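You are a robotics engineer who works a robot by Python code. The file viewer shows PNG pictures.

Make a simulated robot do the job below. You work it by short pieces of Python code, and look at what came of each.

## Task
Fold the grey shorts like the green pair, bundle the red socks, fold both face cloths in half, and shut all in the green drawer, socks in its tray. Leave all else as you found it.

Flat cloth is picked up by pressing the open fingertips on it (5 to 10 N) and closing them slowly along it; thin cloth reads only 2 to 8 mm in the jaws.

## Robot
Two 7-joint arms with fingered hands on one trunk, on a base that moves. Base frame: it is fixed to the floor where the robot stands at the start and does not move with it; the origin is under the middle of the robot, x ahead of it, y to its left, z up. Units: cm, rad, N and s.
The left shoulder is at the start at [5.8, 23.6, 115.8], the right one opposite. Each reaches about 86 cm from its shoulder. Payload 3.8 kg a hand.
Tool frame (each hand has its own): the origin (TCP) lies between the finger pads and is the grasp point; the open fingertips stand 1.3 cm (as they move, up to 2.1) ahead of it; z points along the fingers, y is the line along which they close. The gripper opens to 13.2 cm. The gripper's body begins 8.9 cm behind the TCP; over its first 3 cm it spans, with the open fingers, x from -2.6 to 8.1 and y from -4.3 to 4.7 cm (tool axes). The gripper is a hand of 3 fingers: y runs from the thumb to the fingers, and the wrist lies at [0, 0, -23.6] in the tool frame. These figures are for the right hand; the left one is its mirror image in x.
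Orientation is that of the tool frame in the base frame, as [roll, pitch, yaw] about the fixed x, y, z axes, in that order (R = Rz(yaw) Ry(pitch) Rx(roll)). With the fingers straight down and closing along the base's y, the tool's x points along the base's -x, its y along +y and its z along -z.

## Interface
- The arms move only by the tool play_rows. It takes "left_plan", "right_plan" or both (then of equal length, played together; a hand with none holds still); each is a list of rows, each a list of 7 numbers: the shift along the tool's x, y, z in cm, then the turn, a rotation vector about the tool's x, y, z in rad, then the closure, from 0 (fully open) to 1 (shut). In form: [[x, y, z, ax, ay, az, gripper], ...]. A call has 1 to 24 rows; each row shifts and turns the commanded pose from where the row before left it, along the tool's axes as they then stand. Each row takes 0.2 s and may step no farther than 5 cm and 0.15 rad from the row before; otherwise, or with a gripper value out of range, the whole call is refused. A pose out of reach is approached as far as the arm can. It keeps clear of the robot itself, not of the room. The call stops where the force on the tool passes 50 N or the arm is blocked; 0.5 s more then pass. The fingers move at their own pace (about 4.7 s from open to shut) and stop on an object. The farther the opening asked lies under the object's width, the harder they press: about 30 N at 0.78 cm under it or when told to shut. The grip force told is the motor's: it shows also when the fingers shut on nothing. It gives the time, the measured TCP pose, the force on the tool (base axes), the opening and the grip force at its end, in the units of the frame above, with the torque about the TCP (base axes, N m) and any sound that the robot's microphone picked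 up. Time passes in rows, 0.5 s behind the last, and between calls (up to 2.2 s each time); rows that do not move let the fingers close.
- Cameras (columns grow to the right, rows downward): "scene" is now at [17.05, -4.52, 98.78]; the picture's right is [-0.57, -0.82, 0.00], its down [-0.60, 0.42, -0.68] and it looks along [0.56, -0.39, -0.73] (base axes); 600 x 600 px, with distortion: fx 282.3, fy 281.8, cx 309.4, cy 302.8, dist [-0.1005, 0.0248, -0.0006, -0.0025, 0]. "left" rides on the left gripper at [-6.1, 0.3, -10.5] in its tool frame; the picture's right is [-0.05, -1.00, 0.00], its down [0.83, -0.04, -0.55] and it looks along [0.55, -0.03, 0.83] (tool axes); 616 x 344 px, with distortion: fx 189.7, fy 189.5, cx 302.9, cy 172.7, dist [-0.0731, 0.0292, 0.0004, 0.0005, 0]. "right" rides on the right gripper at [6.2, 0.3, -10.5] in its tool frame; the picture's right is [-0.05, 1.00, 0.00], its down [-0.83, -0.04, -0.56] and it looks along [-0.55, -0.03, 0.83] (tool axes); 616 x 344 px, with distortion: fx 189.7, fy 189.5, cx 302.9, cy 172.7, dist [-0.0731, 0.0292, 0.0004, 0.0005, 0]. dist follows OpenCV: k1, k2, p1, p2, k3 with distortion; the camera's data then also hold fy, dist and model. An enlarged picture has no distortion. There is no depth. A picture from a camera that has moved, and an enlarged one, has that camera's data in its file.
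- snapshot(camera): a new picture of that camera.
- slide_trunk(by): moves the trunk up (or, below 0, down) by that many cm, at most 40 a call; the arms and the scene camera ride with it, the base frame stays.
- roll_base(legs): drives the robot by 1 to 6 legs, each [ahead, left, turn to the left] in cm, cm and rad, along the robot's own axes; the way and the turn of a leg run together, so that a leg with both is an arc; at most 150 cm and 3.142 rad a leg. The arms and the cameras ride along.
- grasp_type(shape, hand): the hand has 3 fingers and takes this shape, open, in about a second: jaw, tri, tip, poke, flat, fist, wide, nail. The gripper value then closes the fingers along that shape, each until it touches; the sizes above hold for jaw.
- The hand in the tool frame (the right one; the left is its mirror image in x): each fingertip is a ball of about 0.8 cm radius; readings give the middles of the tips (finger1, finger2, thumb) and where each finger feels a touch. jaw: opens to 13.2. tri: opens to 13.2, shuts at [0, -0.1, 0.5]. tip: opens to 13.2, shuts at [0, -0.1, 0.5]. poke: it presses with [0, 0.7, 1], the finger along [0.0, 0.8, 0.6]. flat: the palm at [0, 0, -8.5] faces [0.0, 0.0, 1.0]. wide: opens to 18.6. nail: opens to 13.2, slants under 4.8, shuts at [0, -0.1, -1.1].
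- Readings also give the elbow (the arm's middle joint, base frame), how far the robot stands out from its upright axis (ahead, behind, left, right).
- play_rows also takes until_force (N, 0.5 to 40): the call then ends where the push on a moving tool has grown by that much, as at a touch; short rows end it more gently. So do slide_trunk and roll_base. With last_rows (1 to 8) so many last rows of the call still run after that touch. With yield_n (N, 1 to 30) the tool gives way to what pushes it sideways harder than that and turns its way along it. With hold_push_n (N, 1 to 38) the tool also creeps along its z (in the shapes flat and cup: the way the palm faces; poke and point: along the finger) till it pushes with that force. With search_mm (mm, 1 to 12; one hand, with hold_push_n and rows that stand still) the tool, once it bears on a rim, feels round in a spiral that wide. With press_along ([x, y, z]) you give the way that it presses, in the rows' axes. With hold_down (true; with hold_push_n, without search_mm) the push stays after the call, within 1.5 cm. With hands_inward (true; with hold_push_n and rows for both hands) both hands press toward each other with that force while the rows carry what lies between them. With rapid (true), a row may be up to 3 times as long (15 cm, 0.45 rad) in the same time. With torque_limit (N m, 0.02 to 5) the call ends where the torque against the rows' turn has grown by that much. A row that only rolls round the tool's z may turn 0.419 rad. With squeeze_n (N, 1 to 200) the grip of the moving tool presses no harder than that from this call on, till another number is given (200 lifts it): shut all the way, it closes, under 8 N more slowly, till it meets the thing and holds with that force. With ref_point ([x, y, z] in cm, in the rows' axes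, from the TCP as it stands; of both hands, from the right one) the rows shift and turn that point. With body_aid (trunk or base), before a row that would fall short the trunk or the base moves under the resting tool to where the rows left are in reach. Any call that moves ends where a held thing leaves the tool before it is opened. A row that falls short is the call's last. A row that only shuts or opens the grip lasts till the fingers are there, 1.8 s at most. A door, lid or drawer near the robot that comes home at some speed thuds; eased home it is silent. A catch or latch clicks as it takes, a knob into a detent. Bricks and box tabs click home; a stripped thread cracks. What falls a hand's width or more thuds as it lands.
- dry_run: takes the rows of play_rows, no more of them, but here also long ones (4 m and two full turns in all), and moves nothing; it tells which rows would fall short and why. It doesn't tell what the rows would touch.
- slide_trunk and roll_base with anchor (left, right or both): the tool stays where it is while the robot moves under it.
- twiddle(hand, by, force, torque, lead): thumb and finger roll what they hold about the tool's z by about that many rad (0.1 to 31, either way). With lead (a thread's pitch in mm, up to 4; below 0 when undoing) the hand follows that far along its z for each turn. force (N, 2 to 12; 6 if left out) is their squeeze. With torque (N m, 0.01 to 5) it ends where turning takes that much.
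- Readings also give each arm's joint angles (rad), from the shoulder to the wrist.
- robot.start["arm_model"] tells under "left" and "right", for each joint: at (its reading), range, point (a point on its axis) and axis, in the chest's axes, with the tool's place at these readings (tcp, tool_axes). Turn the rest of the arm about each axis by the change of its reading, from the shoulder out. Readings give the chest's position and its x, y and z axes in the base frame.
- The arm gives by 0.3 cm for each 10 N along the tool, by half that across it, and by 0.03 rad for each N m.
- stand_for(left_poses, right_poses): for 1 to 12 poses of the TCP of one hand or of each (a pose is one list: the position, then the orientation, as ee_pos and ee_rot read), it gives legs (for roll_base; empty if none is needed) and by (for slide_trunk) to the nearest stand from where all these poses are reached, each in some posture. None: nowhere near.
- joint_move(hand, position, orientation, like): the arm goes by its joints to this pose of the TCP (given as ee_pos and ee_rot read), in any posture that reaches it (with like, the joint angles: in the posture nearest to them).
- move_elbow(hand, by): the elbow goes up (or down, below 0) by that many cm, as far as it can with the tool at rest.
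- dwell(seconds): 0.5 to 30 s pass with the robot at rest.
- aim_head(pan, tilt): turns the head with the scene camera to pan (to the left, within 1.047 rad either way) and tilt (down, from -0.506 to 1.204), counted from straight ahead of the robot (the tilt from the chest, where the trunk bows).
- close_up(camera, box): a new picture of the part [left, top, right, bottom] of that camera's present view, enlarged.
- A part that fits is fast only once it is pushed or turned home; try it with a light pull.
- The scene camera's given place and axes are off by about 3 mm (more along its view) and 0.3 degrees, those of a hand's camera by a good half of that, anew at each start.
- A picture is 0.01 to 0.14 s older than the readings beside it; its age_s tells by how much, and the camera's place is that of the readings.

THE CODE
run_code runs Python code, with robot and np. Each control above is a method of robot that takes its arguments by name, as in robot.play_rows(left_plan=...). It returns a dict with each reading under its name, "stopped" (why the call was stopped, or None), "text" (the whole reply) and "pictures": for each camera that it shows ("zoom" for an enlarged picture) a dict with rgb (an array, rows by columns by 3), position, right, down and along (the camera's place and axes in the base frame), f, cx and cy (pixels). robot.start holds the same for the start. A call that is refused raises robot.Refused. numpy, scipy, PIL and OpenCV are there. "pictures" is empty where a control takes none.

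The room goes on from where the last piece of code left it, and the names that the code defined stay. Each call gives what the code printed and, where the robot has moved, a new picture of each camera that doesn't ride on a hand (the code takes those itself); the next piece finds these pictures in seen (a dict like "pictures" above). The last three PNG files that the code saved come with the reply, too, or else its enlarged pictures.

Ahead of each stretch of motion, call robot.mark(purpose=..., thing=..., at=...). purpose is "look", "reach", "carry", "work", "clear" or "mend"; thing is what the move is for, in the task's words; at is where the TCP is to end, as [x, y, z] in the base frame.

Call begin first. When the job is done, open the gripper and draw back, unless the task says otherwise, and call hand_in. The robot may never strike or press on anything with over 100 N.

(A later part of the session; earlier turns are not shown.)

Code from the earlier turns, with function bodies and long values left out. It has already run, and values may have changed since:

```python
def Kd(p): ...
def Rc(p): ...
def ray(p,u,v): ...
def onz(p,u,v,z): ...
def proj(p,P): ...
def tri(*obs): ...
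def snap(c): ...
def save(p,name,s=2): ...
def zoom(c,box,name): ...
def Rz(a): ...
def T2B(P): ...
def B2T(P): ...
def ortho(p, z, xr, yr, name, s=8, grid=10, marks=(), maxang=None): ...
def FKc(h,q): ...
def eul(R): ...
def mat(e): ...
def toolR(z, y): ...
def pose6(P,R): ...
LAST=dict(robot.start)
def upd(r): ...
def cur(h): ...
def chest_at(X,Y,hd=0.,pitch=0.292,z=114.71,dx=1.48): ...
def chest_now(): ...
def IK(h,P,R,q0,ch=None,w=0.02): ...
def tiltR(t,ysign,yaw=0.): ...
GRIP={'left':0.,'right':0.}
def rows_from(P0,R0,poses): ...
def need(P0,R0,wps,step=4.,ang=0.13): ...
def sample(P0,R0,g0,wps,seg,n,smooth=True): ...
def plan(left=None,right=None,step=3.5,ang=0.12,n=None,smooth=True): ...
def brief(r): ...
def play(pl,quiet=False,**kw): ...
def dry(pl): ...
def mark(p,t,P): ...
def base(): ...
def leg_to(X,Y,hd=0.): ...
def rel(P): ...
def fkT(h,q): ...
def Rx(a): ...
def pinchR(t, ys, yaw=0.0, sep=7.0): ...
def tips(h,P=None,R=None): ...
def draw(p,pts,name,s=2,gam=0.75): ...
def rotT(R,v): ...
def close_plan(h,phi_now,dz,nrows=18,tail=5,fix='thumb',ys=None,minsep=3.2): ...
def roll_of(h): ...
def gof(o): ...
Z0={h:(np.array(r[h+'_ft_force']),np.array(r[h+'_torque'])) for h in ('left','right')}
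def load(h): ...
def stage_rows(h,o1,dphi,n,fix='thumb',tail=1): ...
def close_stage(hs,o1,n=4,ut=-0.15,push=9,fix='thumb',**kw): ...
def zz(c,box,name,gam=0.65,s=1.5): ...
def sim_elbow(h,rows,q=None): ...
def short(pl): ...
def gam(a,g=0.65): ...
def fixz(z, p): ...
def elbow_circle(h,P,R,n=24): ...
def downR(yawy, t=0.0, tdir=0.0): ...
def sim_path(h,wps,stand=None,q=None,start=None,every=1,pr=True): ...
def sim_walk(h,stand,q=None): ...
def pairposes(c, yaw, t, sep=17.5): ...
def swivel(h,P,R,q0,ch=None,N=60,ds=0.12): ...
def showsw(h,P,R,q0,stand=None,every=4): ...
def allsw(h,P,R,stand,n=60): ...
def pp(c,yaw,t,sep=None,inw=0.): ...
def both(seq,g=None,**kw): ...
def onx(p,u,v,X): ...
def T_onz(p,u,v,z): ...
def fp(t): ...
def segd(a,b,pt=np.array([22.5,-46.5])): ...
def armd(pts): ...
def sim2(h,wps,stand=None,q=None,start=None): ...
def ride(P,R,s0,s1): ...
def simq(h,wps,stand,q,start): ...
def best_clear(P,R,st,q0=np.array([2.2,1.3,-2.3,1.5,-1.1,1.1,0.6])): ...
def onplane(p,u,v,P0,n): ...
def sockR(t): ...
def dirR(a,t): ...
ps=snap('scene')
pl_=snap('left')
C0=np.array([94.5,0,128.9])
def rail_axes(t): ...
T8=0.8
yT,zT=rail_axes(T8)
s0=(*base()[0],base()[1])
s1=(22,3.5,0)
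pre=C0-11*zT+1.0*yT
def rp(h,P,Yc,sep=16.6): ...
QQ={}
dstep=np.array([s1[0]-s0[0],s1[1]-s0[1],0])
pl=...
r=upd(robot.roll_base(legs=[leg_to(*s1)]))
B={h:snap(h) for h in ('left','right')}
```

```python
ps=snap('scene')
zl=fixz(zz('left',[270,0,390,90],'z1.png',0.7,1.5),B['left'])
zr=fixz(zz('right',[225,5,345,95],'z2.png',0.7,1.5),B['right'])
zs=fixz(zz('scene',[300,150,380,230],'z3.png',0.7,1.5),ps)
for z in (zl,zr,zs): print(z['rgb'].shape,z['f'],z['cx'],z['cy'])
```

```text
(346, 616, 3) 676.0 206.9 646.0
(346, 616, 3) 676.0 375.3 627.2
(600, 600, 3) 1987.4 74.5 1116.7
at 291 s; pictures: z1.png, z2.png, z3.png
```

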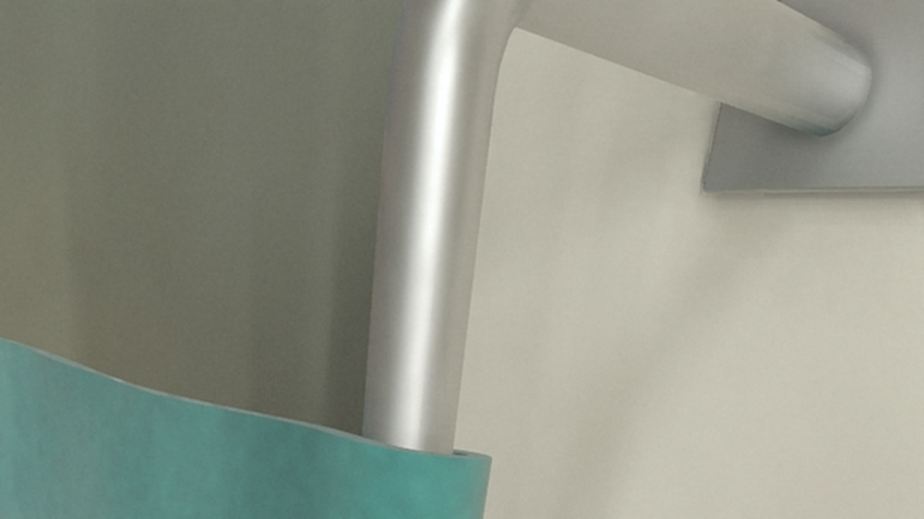

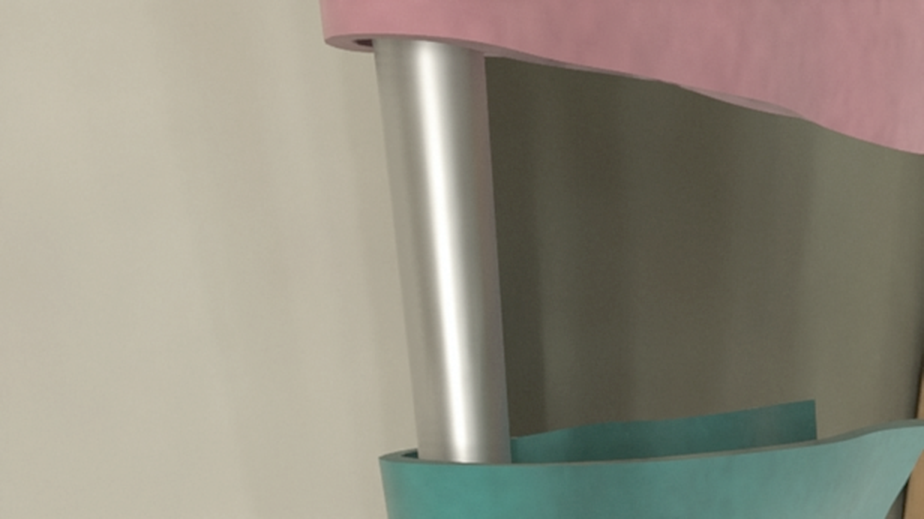

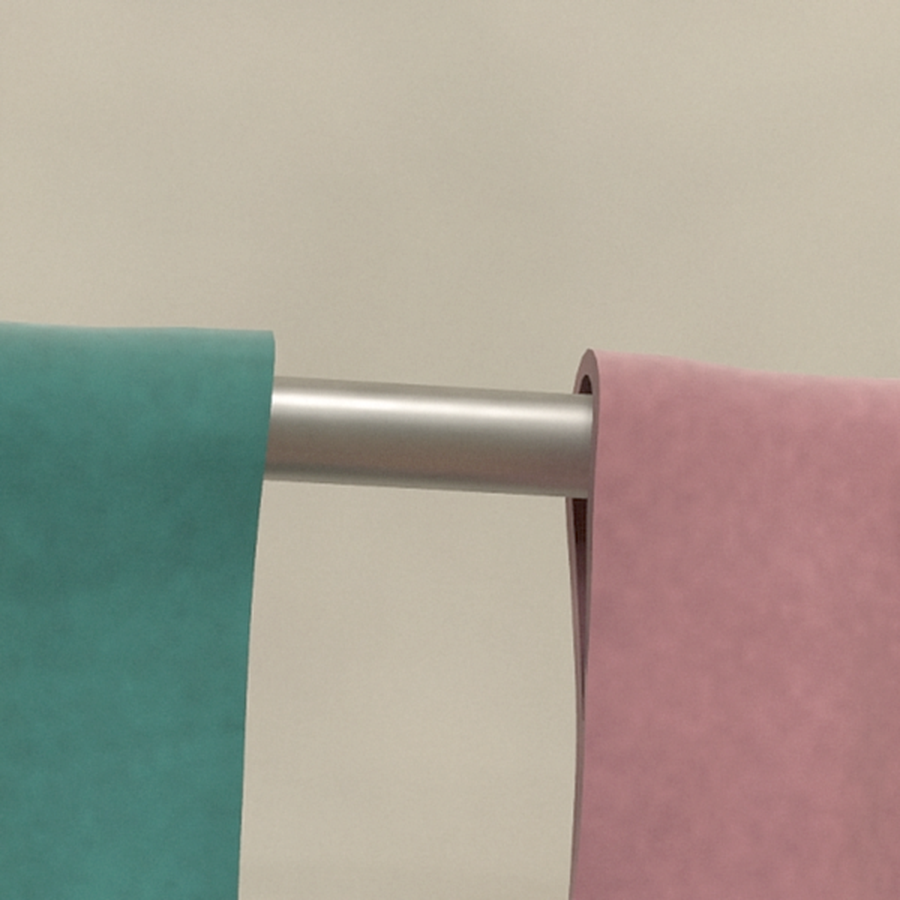

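```python
def xz(p,u,v):
    o,d=ray(p,u,v); o=B2T(o); d=B2T(d); return o[[0,2]],np.arctan2(d[2],d[0]),o,d
def rail_line(p,pairs,s=1.5):
    a=[];w=[]
    for (u1,v1),(u2,v2) in pairs:
        o,a1,_,_=xz(p,u1/s,v1/s); _,a2,_,_=xz(p,u2/s,v2/s); a.append((a1+a2)/2); w.append(abs(a1-a2)/2)
    return o,np.mean(a),np.mean(w),a,w
Ll=rail_line(zl,[((384,150),(489,150)),((364,420),(456,420))])
Lr=rail_line(zr,[((378,70),(486,70)),((416,430),(509,430))])
Ls=rail_line(zs,[((290,377),(285,481)),((560,393),(555,496))])
for L in (Ll,Lr,Ls): print(L)
def inter(L1,L2):
    d1=np.array([np.cos(L1[1]),np.sin(L1[1])]); d2=np.array([np.cos(L2[1]),np.sin(L2[1])])
    t=np.linalg.solve(np.c_[d1,-d2],L2[0]-L1[0]); return L1[0]+t[0]*d1,t*np.sin([L1[2],L2[2]]),t
print(inter(Ll,Ls)); print(inter(Lr,Ls))
# thumb joint places in the tool frame
for h,uvs in (('right',[(451,328),(342,405),(795,273),(895,338)]),('left',[(763,325),(870,398),(425,270),(335,332)])):
    P,R=cur(h); Pb=T2B(P); sg=1 if h=='right' else -1
    for (u,v),x in zip(uvs,(0.95,1.05,2.15,2.25)):
        o,d=ray(B[h],u/2,v/2); o=R.T@(o-Pb); d=R.T@d; print(h,o+d*(sg*x-o[0])/d[0])
    print(LAST[h+'_fingertips'])
```

```text
(array([ 78.19, 142.91]), np.float64(-0.6796284611870069), np.float64(0.03984545068767742), [np.float64(-0.6790759467789894), np.float64(-0.6801809755950243)], [np.float64(0.040020676396708255), np.float64(0.039670224978646584)])
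(array([ 78.03, 142.94]), np.float64(-0.6797790500819422), np.float64(0.04055051340218249), [np.float64(-0.6811228090453312), np.float64(-0.6784352911185532)], [np.float64(0.04030630815196168), np.float64(0.040794718652403306)])
(array([ 41.6 , 106.35]), np.float64(0.40178157060128566), np.float64(0.015119928376991637), [np.float64(0.40160900716193915), np.float64(0.4019541340406322)], [np.float64(0.01509332140693162), np.float64(0.015146535347051654)])
(array([ 95.23, 129.14]), array([0.87, 0.88]), array([21.91, 58.27]))
(array([ 95.15, 129.1 ]), array([0.89, 0.88]), array([22.01, 58.19]))
right [ 0.95 -4.2  -1.57]
right [ 1.05 -5.46 -4.75]
right [ 2.15  4.98 -1.63]
right [ 2.25  5.44 -4.89]
[[1.19, 3.8, 0.5], [-1.23, 3.79, 0.41], [0.0, -3.87, 0.4]]
left [-0.95 -4.38 -1.38]
left [-1.05 -5.64 -4.48]
left [-2.15  4.68 -1.48]
left [-2.25  5.06 -4.68]
[[-1.21, 3.79, 0.55], [1.16, 3.8, 0.45], [0.04, -3.87, 0.38]]
at 291 s; pictures: none, as the robot has not moved
```

```python
C0=np.array([95.2,0,129.1])
def at_rail(h,yo,zo,Yc,sep=16.6): return rp(h,C0+yo*yT+zo*zT,Yc,sep)
RR=fp(T8)
pl=plan(left=[(at_rail('left',0.9,-4,3.5),RR,None),(at_rail('left',1.05,0.9,3.5),RR,None)],right=[(at_rail('right',0.9,-4,3.5),RR,None),(at_rail('right',1.05,0.9,3.5),RR,None)],step=2.0)
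dry(pl)
r=play(pl)
for h in ('left','right'): Z0[h]=(np.array(LAST[h+'_ft_force']),np.array(LAST[h+'_torque']))
zz('left',[200,70,420,220],'z1.png',0.7,1.5); zz('right',[200,70,420,220],'z2.png',0.7,1.5); z=zz('scene',[170,110,370,280],'z3.png',0.7,1.5)
```

```text
every row is in reach
left fingertips at the last pose, as now bent (base frame): [[92.5, -15.7, 124.6], [91.7, -18.0, 124.6], [97.2, -18.5, 130.2]]
right fingertips at the last pose, as now bent (base frame): [[86.7, -33.8, 124.6], [87.5, -31.5, 124.6], [92.2, -34.3, 130.2]]
t 292.7 stopped: None
  left [ 95.13  11.74 127.69] z [ 0.72 -0.   -0.7 ] F [ 0.47 -0.17 -0.2 ] open 6.0 gf 0.2 q [ 2.43  0.65 -1.7   0.82 -1.46  1.19  0.7 ] elb [ 54.48  27.68 135.08]
  right [ 95.2   -4.84 127.64] z [ 0.71 -0.   -0.7 ] F [ 0.41 -0.29  0.2 ] open 5.93 gf 0.1 q [ 2.42  0.65 -1.68  0.81 -1.48  1.21  0.71] elb [ 54.74 -20.83 134.9 ]
   > left joints allow a turn about the tool's z of: [3.665, -2.269]
   > right joints allow a turn about the tool's z of: [2.269, -3.665]
   > stops so far: 2
at 294 s; pictures: scene, z1.png, z2.png, z3.png
```

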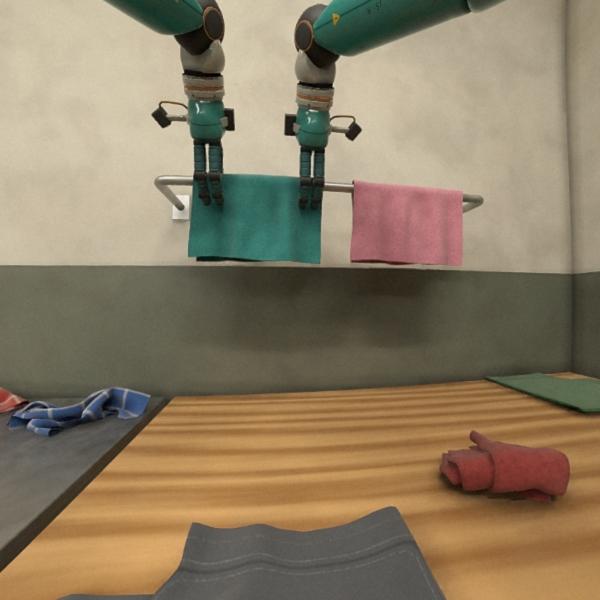

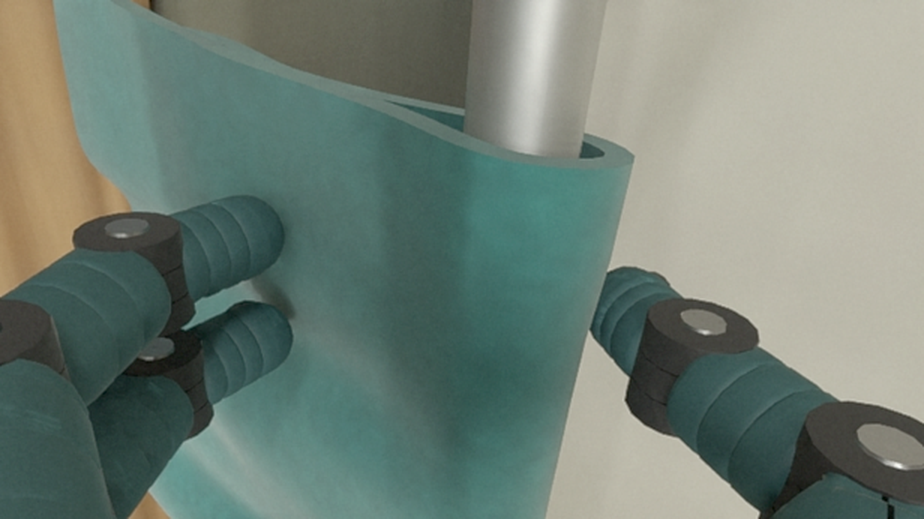

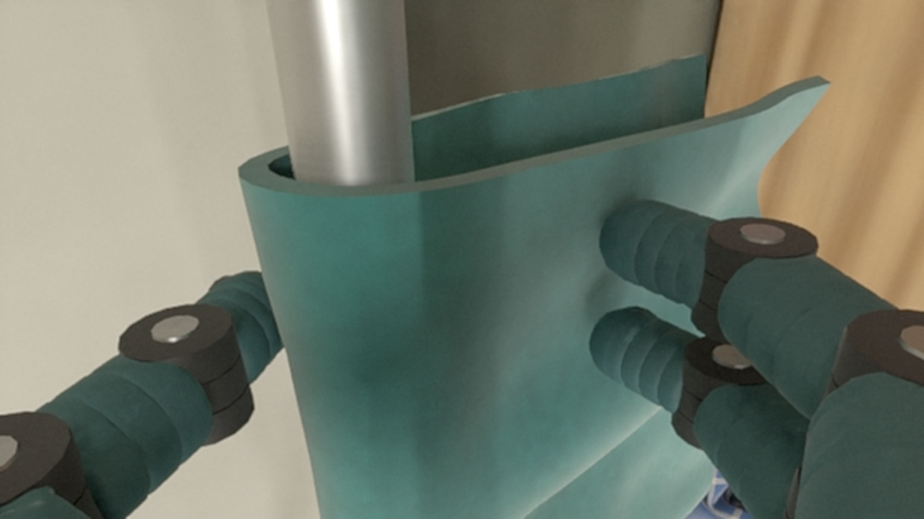

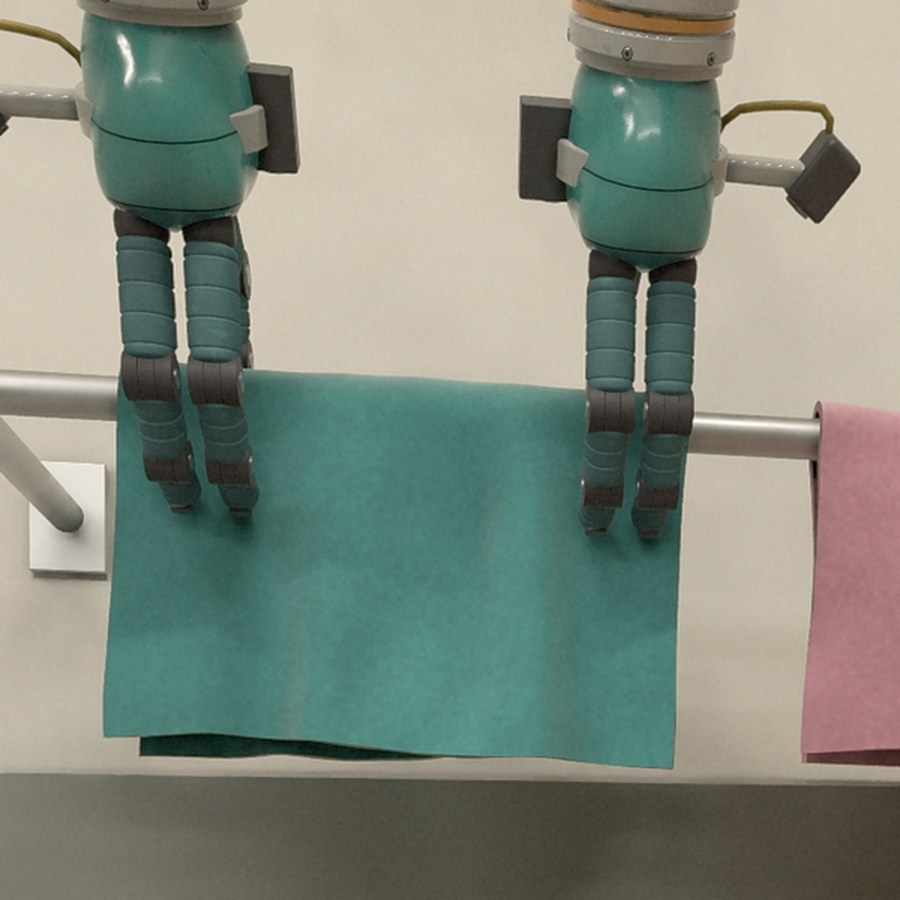

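```python
mark('work','teal face cloth',(93.5,11.8,130.8))
def two(rows,**kw): return play({'left_plan':[list(w) for w in rows],'right_plan':[list(w) for w in rows]},quiet=True,**kw)
def railstate():
    for h in ('left','right'):
        P,R=cur(h); d=P-C0; F=B2T(np.array(LAST[h+'_ft_force'])-Z0[h][0])
        t=np.array(LAST[h+'_fingertips'])
        print(h,'yo %.2f zo %.2f'%(d@yT,d@zT),'Fy %.1f Fz %.1f Fside %.1f'%(F@yT,F@zT,F[1]),'o',LAST[h+'_opening'],'gf',LAST[h+'_grip_force'],'tips y',t[:,1],'z',t[:,2])
    print(LAST['stopped'],[l for l in LAST['text'].split('\n') if 'touch' in l])
g=GRIP['left']
r=two([[0,0.3,0,0,0,0,g],[0,0.3,0,0,0,0,g]]+[[0,0,0,0,0,0,g]]*4,hold_push_n=4,press_along=[0,1,0]); railstate()
zz('left',[200,70,420,220],'z1.png',0.7,1.5); zz('right',[200,70,420,220],'z2.png',0.7,1.5)
```

```text
left yo 2.18 zo 1.00 Fy -2.0 Fz 0.2 Fside -1.0 o 6.16 gf 0.1 tips y [ 3.79  3.8  -4.08] z [0.55 0.45 0.44]
right yo 1.96 zo 1.02 Fy -2.1 Fz -0.1 Fside -0.1 o 6.08 gf 0.0 tips y [ 3.8   3.79 -4.03] z [0.5  0.41 0.42]
None []
at 296 s; pictures: scene, z1.png, z2.png
```

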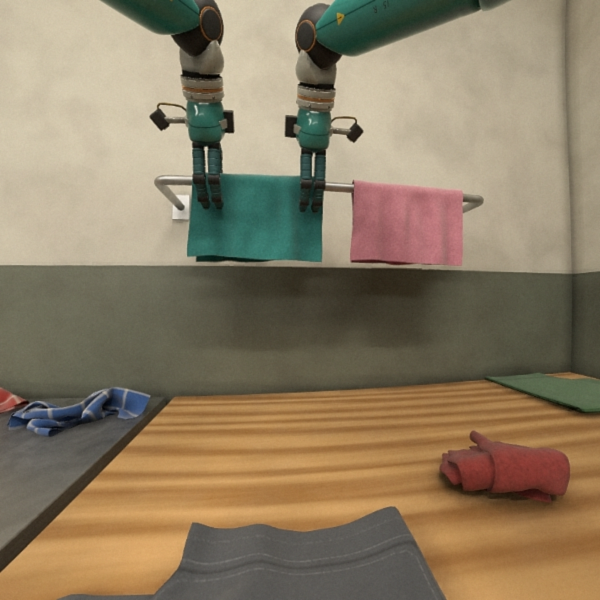

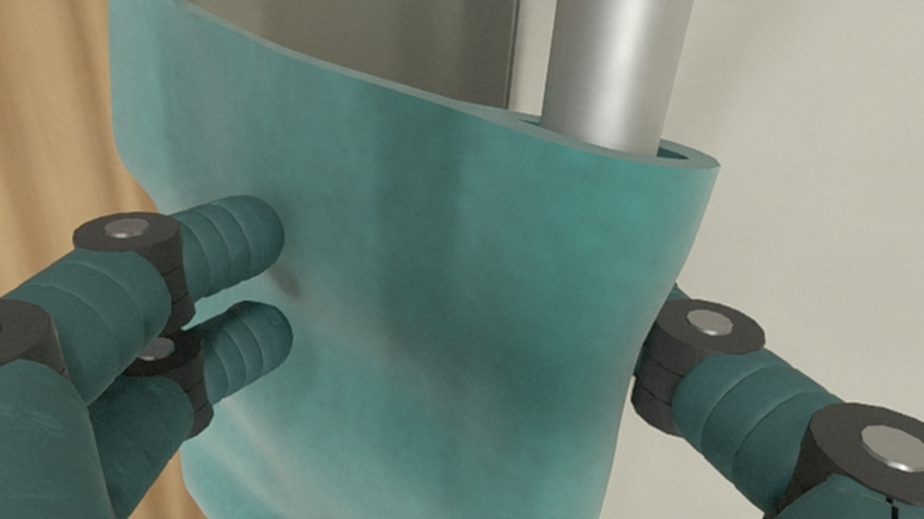

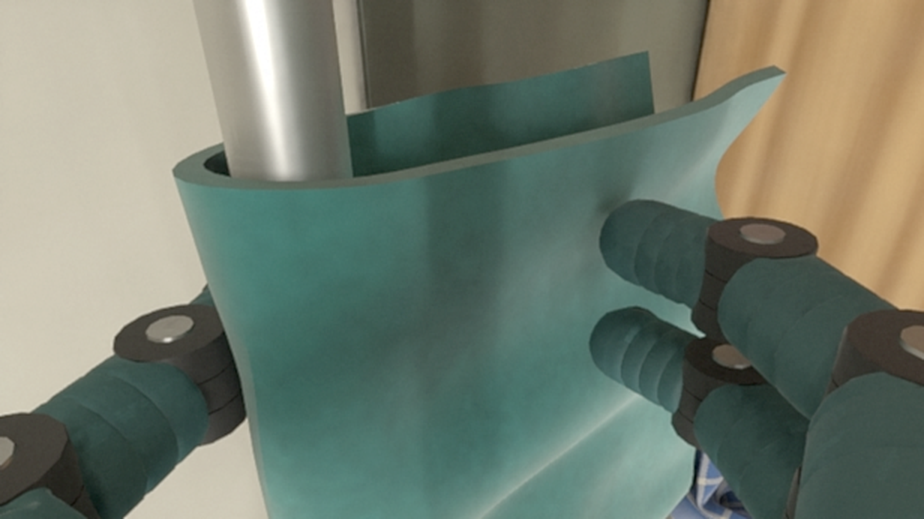

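```python
r=two([[0,0,-0.27,0,0,0,g]]*5,hold_push_n=3,press_along=[0,1,0]); railstate()
zz('left',[200,70,420,220],'z1.png',0.7,1.5); zz('right',[200,70,420,220],'z2.png',0.7,1.5); z=zz('scene',[170,110,370,280],'z3.png',0.7,1.5)
```

```text
left yo 2.01 zo -0.31 Fy -5.0 Fz 1.2 Fside -0.4 o 6.16 gf 0.1 tips y [ 3.79  3.8  -4.08] z [0.55 0.45 0.44]
right yo 1.83 zo -0.09 Fy -5.1 Fz 2.0 Fside -0.1 o 6.12 gf 0.0 tips y [ 3.8   3.79 -4.03] z [0.5  0.41 0.42]
None []
at 298 s; pictures: scene, z1.png, z2.png, z3.png
```

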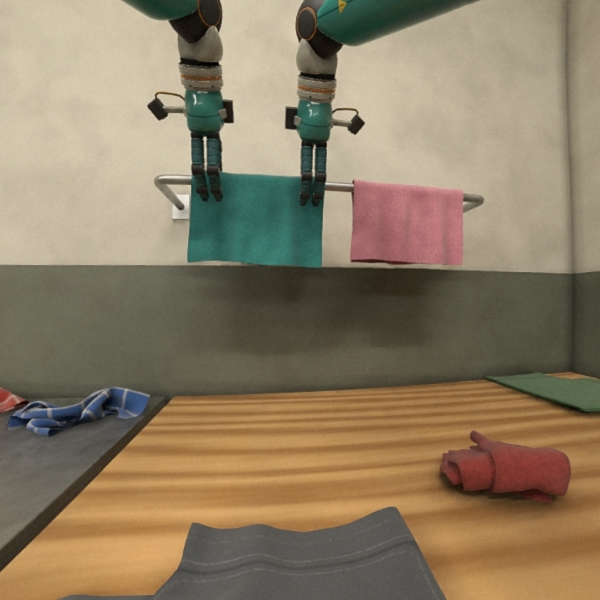

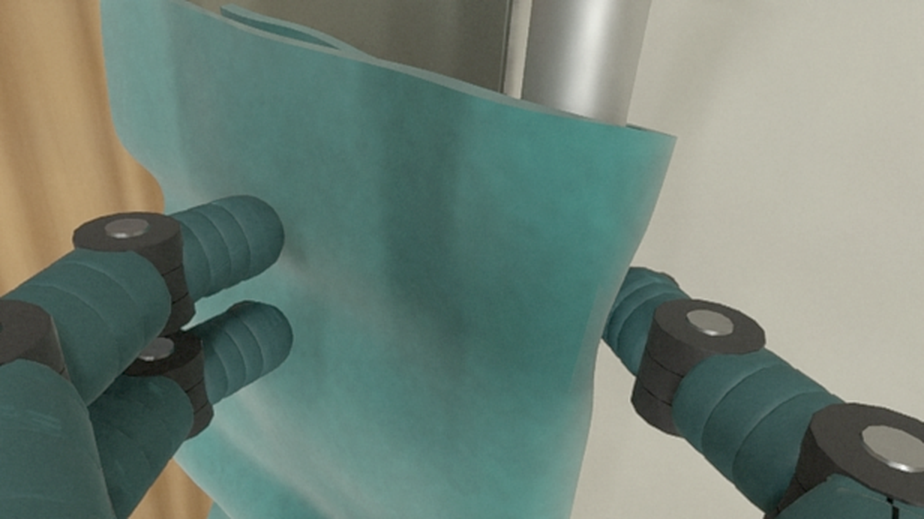

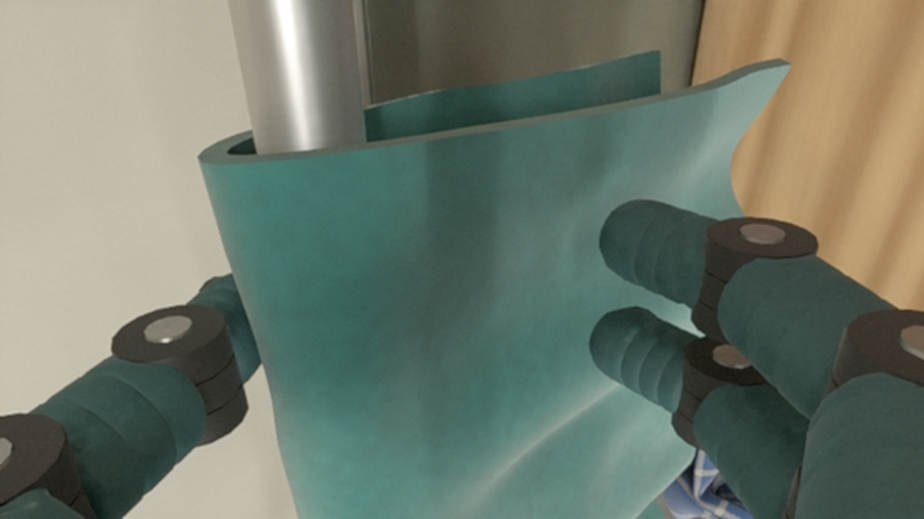

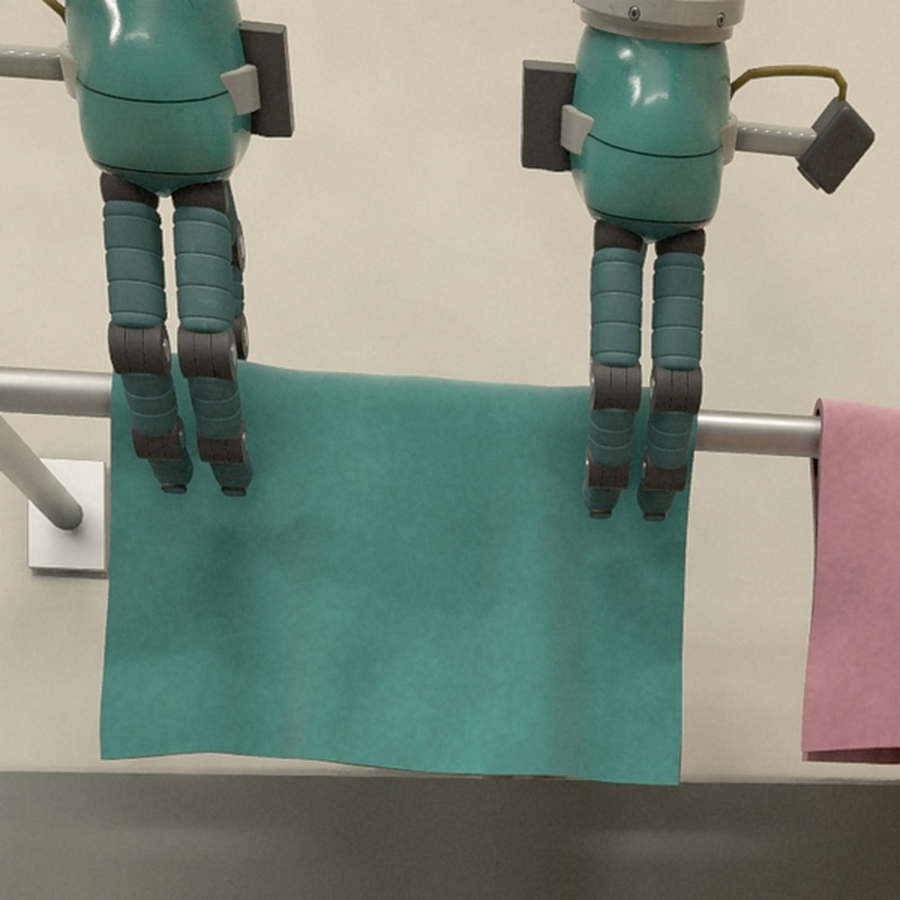

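```python
def close_on_rail(n=8):
    pl={}
    for h in ('left','right'):
        P,R=cur(h); yo=(P-C0)@yT; t=np.array(LAST[h+'_fingertips']); thumb=yo+t[2,1]
        o0=13.2*(1-GRIP[h]); o1=2.1; dy=(thumb+(o1/2+0.93)+0.05)-yo
        pl[h+'_plan']=[[0,dy/n,0,0,0,0,gof(o0+(o1-o0)*(i+1)/n)] for i in range(n)]
    return play(pl,quiet=True,squeeze_n=8)
r=close_on_rail(); railstate()
zz('left',[200,70,420,220],'z1.png',0.7,1.5); zz('right',[200,70,420,220],'z2.png',0.7,1.5); z=zz('scene',[170,110,370,280],'z3.png',0.7,1.5)
```

```text
left yo 0.10 zo -0.31 Fy -0.1 Fz 0.9 Fside -0.6 o 2.32 gf 8.0 tips y [ 1.83  1.79 -2.15] z [0.54 0.45 0.44]
right yo -0.08 zo -0.32 Fy -0.5 Fz 0.1 Fside -0.2 o 2.43 gf 8.4 tips y [ 1.95  2.   -2.31] z [0.5  0.46 0.5 ]
None []
at 301 s; pictures: scene, z1.png, z2.png, z3.png
```

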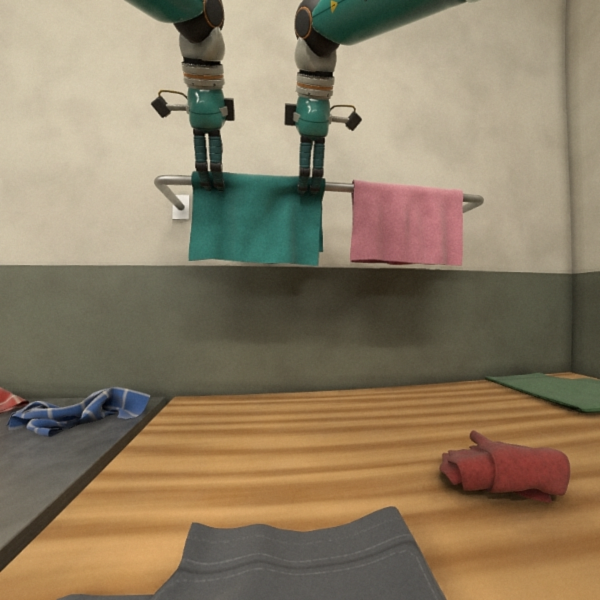

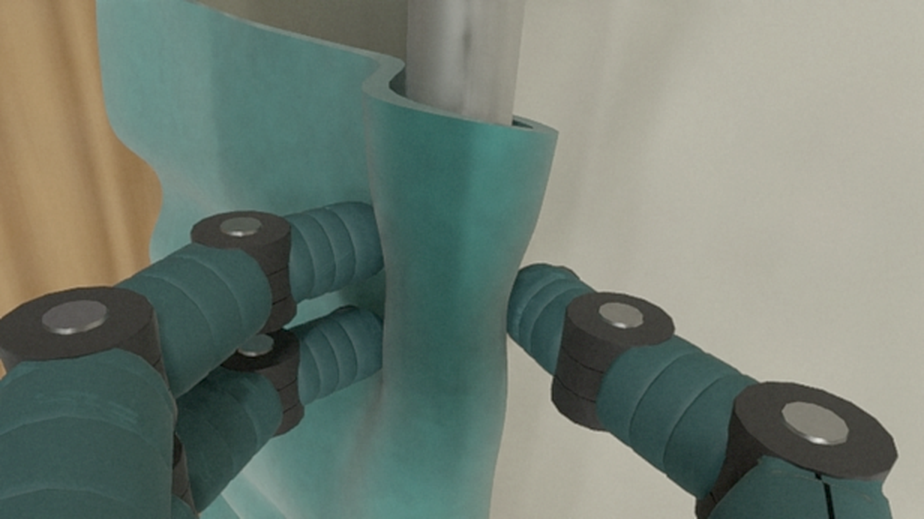

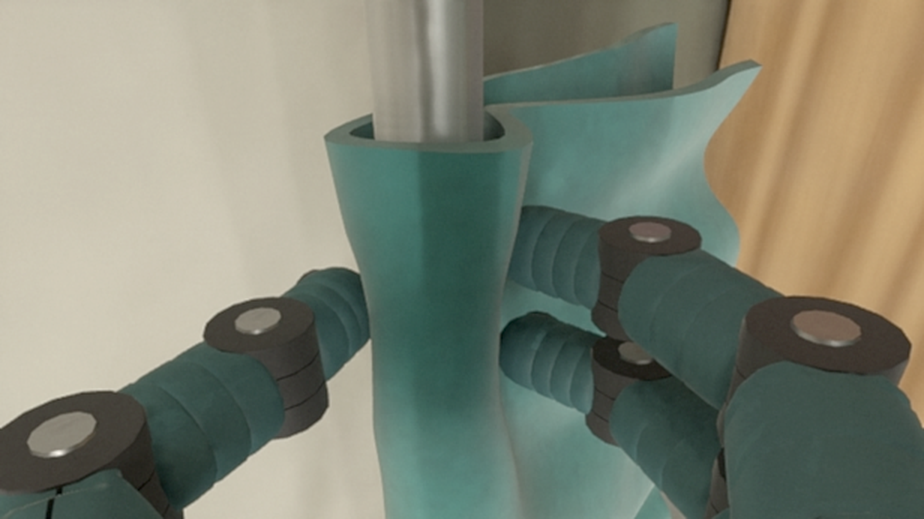

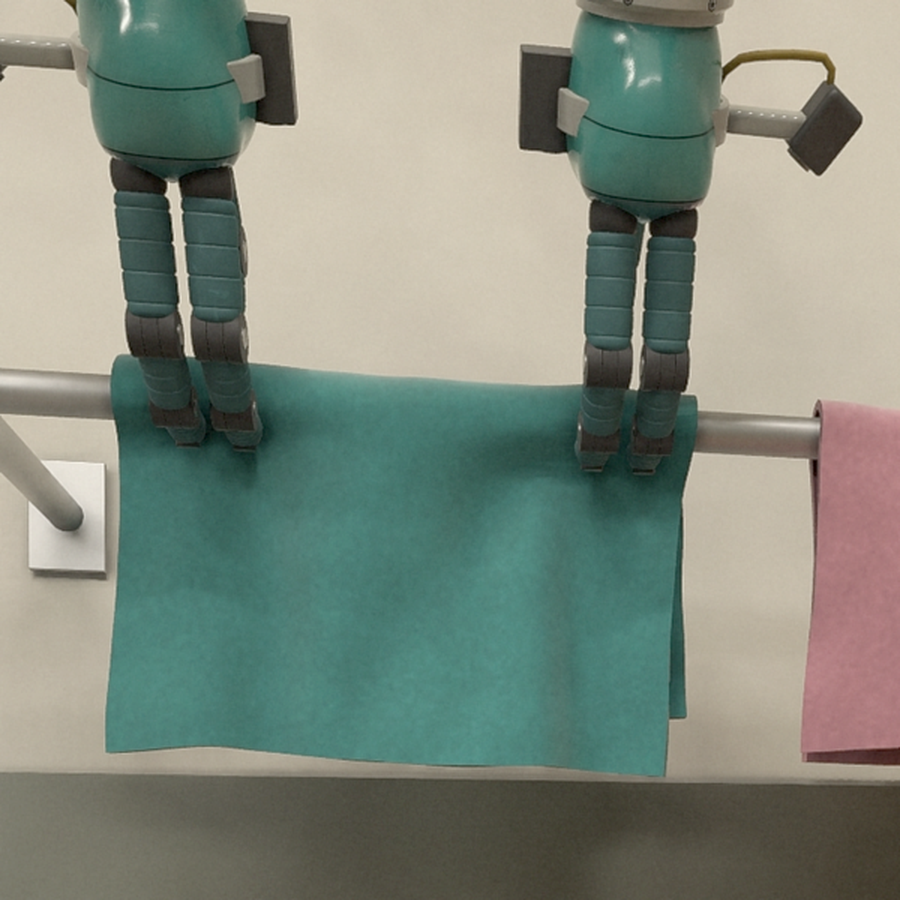

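```python
rows=[[0,0,-0.2,0,0,0,1.0]]*5+[[0,0,-0.12,0,0,0,1.0]]*10+[[0,0,0,0,0,0,1.0]]
r=two(rows,squeeze_n=8); railstate()
zz('left',[200,70,420,220],'z1.png',0.7,1.5); zz('right',[200,70,420,220],'z2.png',0.7,1.5); z=zz('scene',[170,110,370,280],'z3.png',0.7,1.5)
```

```text
left yo 0.12 zo -2.59 Fy -0.2 Fz 0.5 Fside -0.2 o 0.84 gf 7.9 tips y [ 0.91  0.92 -1.12] z [0.45 0.3  0.32]
right yo -0.06 zo -2.56 Fy -0.2 Fz -0.3 Fside -0.1 o 0.95 gf 8.1 tips y [ 0.83  0.95 -1.21] z [0.5  0.37 0.18]
None []
at 305 s; pictures: scene, z1.png, z2.png, z3.png
```

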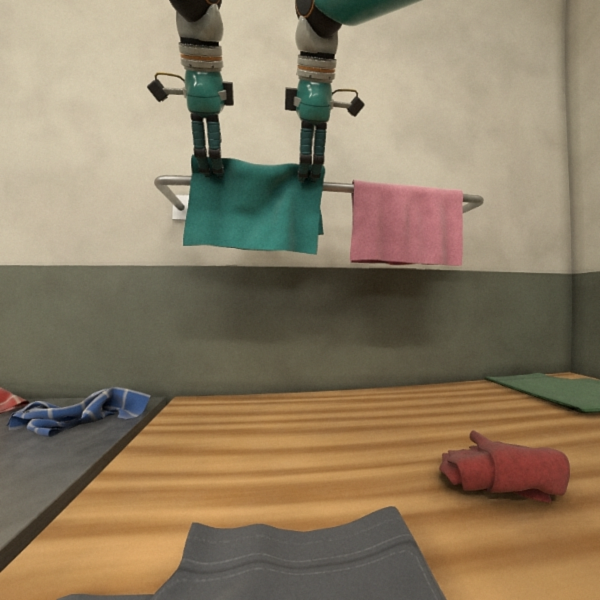

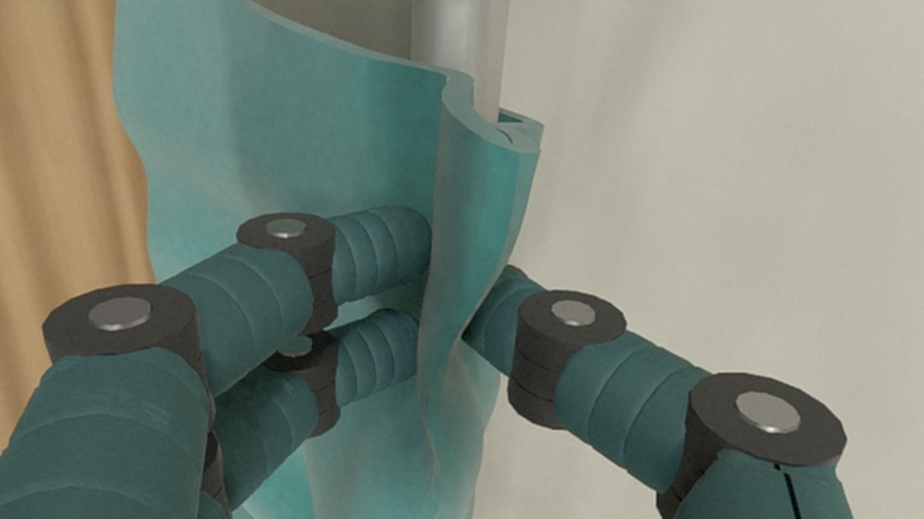

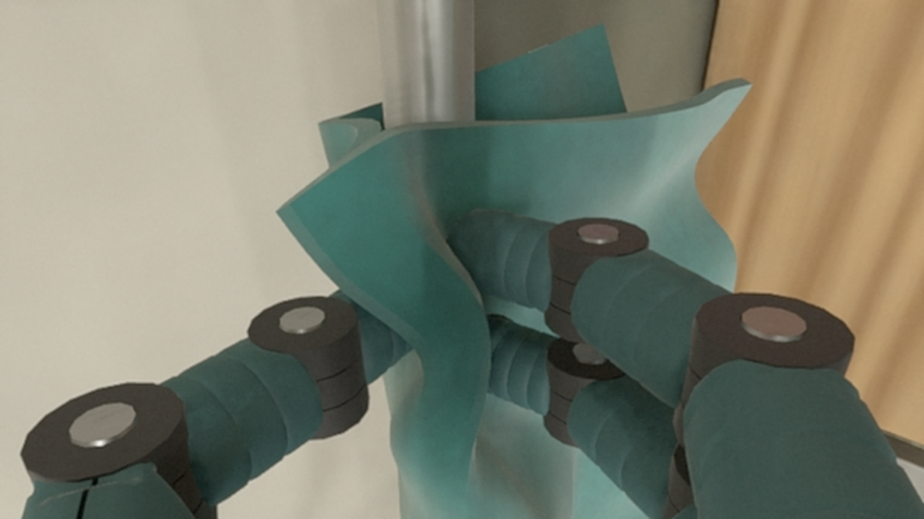

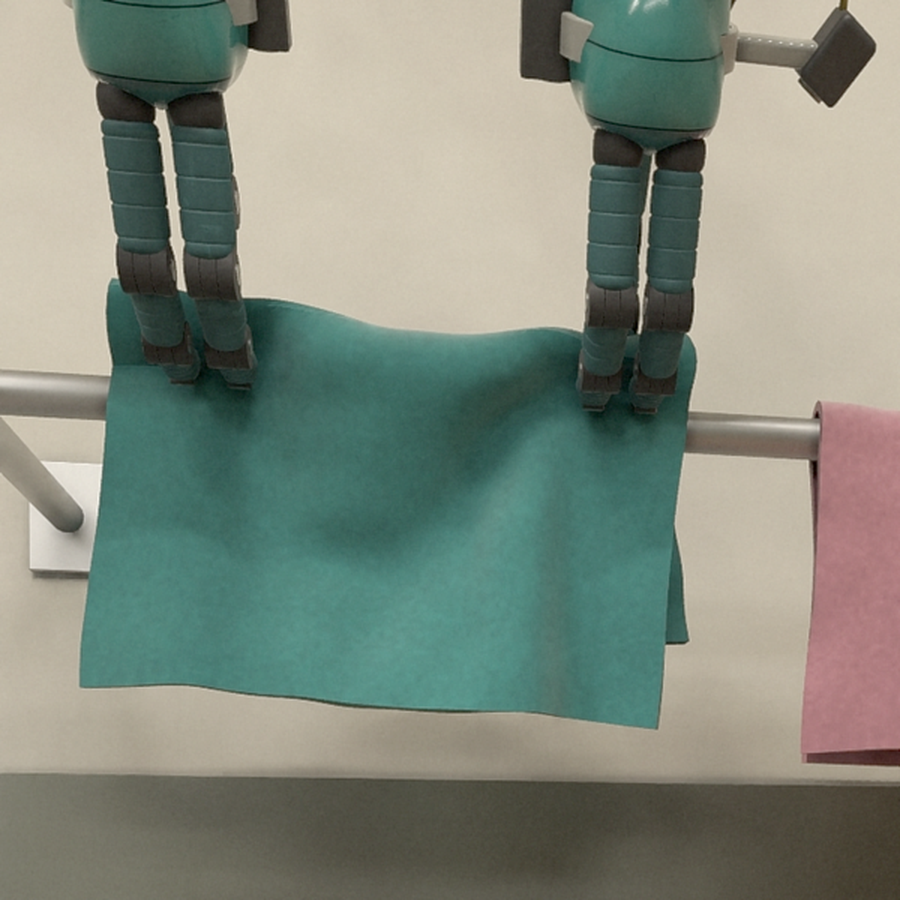

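```python
def hold2(seq,g=None,**kw):
    # seq: (X,Yc,z,pitch); keeps the present spacing
    sep=cur('left')[0][1]-cur('right')[0][1]+kw.pop('ds',0)
    return plan(left=[((X,Y+sep/2,z),fp(t),g) for X,Y,z,t in seq],right=[((X,Y-sep/2,z),fp(t),g) for X,Y,z,t in seq],**kw)
pl=hold2([(91,3.45,135,0.85),(87,3.45,139,0.92),(82,3.45,140.5,0.95)],step=1.5)
dry(pl)
r=play(pl,squeeze_n=11)
z=zz('scene',[130,20,400,280],'z3.png',0.7,1.5); pr_=snap('right'); save(gam(pr_['rgb']),'r.png'); pl_=snap('left'); save(gam(pl_['rgb']),'l.png')
```

```text
every row is in reach
left fingertips at the last pose, as now bent (base frame): [[81.9, -12.4, 139.4], [81.1, -14.7, 139.4], [82.5, -13.9, 141.2]]
right fingertips at the last pose, as now bent (base frame): [[76.3, -30.5, 139.5], [76.9, -28.2, 139.5], [77.6, -29.7, 141.2]]
t 307.8 stopped: None
  left [ 81.99  11.75 140.48] z [ 0.81  0.   -0.58] F [ 0.68 -0.83 -0.6 ] open 0.84 gf 11.1 q [ 2.73  0.9  -1.66  1.29 -1.53  1.35  0.96] elb [ 46.54  33.83 142.4 ]
  right [ 81.95  -4.85 140.41] z [ 0.81 -0.   -0.58] F [0.73 0.02 0.  ] open 0.53 gf 11.4 q [ 2.72  0.9  -1.64  1.29 -1.55  1.37  0.98] elb [ 46.94 -27.28 142.31]
   > left joints allow a turn about the tool's z of: [3.84, -1.92]
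   > right joints allow a turn about the tool's z of: [1.92, -3.84]
   > stops so far: 2
at 309 s; pictures: scene, z3.png, r.png, l.png
```

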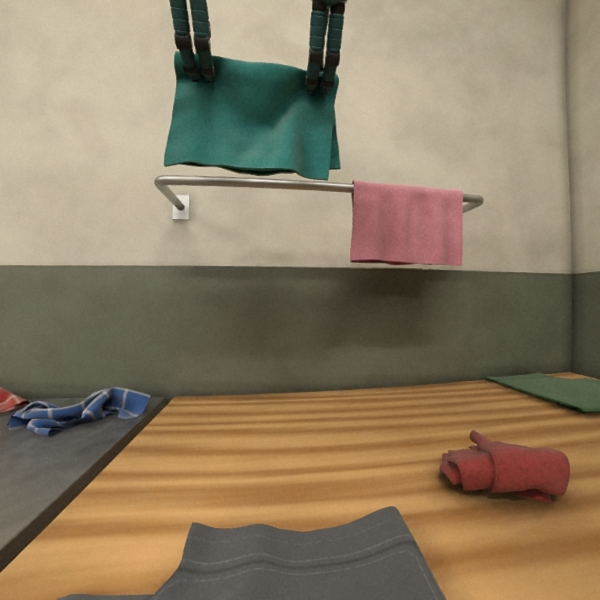

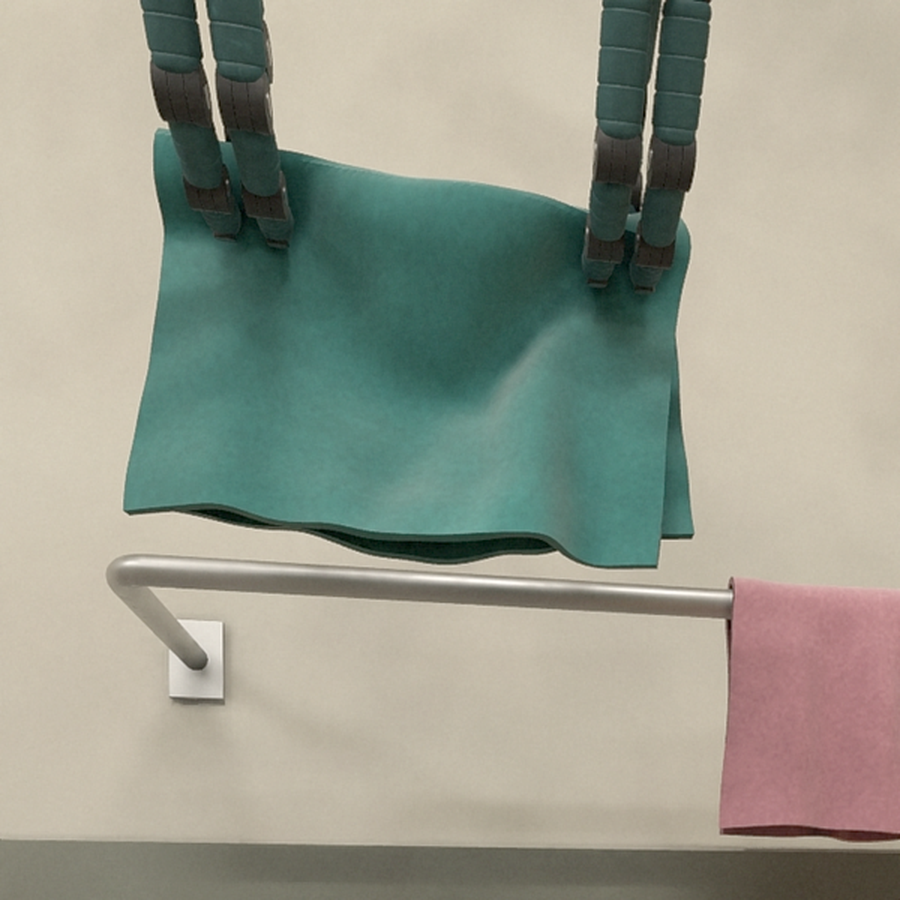

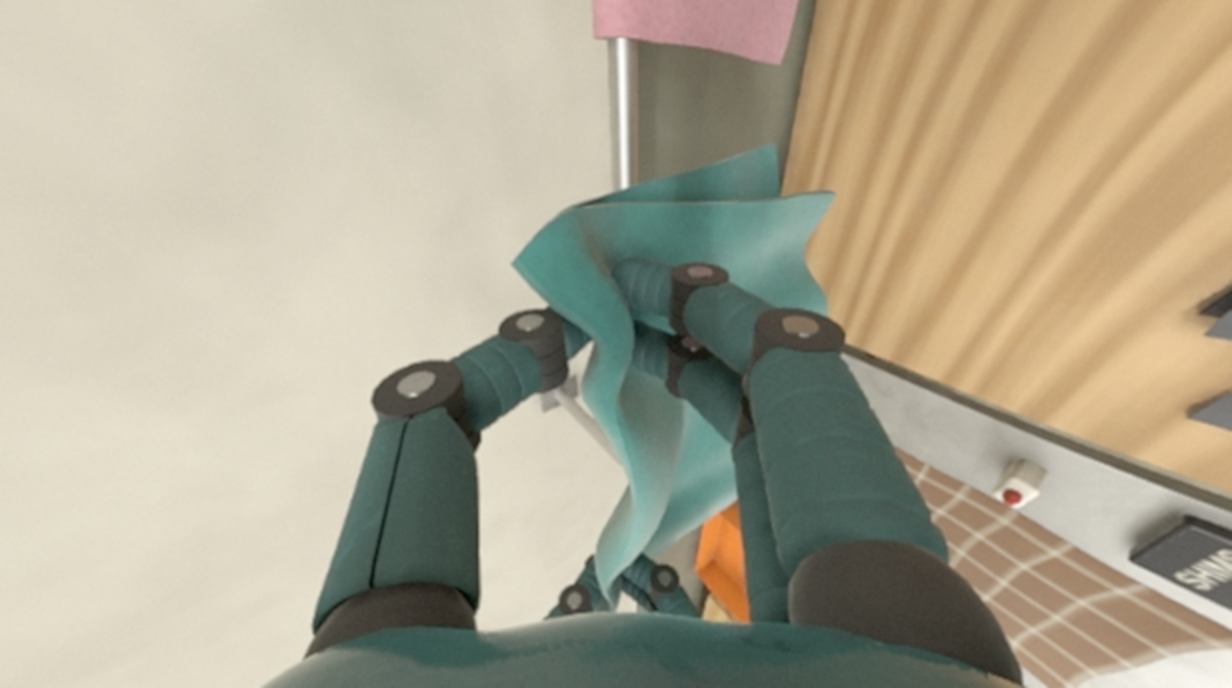

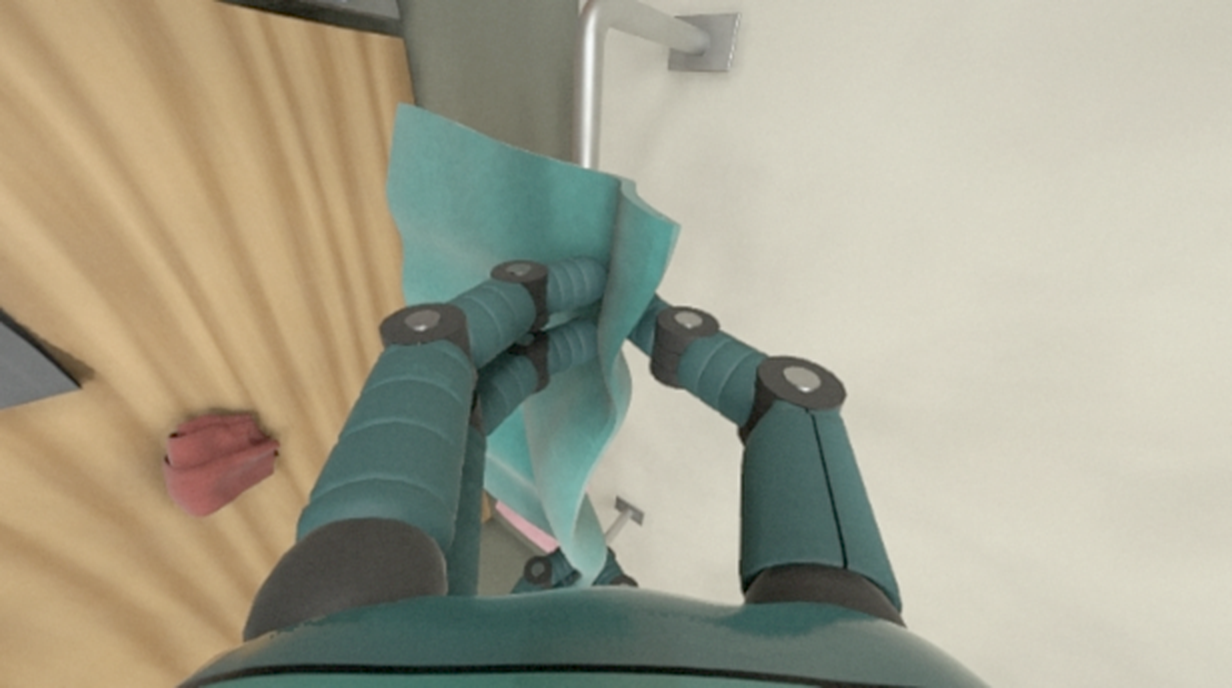

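```python
mark('carry','teal face cloth',(41.5,11,88.8))
r=upd(robot.roll_base(legs=[leg_to(-4,6,0)])); brief(r); print(base())
r=upd(robot.aim_head(pan=-0.1,tilt=0.35))
seq=[(57,4,125,0.85),(58,3,108,0.75),(57.8,2.7,103,0.75)]
pl=hold2(seq,step=3.5); dry(pl)
e=sim_elbow('right',pl['right_plan']); print(np.round(e[::3],2))
r=play(pl)
z=zz('scene',[130,100,430,380],'z3.png',0.6,1.5)
```

```text
t 311.6 stopped: None
  left [ 55.85  14.16 140.38] z [ 0.81 -0.   -0.58] F [ 0.53 -0.67 -0.7 ] open 0.84 gf 11.2 q [ 2.73  0.9  -1.66  1.29 -1.53  1.35  0.96] elb [ 20.53  36.52 142.39]
  right [ 55.75  -2.42 140.38] z [ 0.81 -0.   -0.58] F [ 0.57 -0.13  0.2 ] open 0.57 gf 11.0 q [ 2.72  0.9  -1.64  1.29 -1.55  1.36  0.98] elb [ 20.49 -24.67 142.3 ]
   > stops so far: 2
(array([-3.92,  6.06]), -0.0020000000000000018)
every row is in reach
left fingertips at the last pose, as now bent (base frame): [[58.5, -5.7, 102.1], [57.7, -8.0, 102.1], [59.4, -7.3, 103.5]]
right fingertips at the last pose, as now bent (base frame): [[52.8, -23.9, 102.1], [53.6, -21.6, 102.2], [54.4, -23.1, 103.5]]
[[ 20.97 -26.04 141.39   2.68   0.94  -1.65   1.39  -1.56   1.33   1.04   0.  ]
 [ 22.57 -28.88 138.63   2.57   1.02  -1.71   1.62  -1.64   1.23   1.18   0.  ]
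 [ 24.7  -29.98 135.55   2.44   1.03  -1.77   1.75  -1.75   1.13   1.32   0.  ]
 [ 27.16 -30.11 131.83   2.29   1.    -1.84   1.82  -1.91   1.04   1.47   0.  ]]
t 315.9 stopped: None
  left [ 57.8   10.96 102.95] z [ 0.68  0.   -0.73] F [ 1.04 -0.3  -0.6 ] open 0.84 gf 11.4 q [ 2.29  0.8  -1.88  1.75 -1.95  1.04  1.62] elb [ 29.89  36.14 131.2 ]
  right [ 57.81  -5.6  103.07] z [ 0.69 -0.   -0.73] F [ 0.35 -0.1   0.  ] open 0.57 gf 10.7 q [ 2.25  0.99 -1.87  1.86 -2.01  1.01  1.56] elb [ 27.9  -30.07 130.49]
   > left joints allow a turn about the tool's z of: [4.712, -2.094]
   > right joints allow a turn about the tool's z of: [1.571, -4.712]
   > stops so far: 2
at 316 s; pictures: scene, z3.png
```

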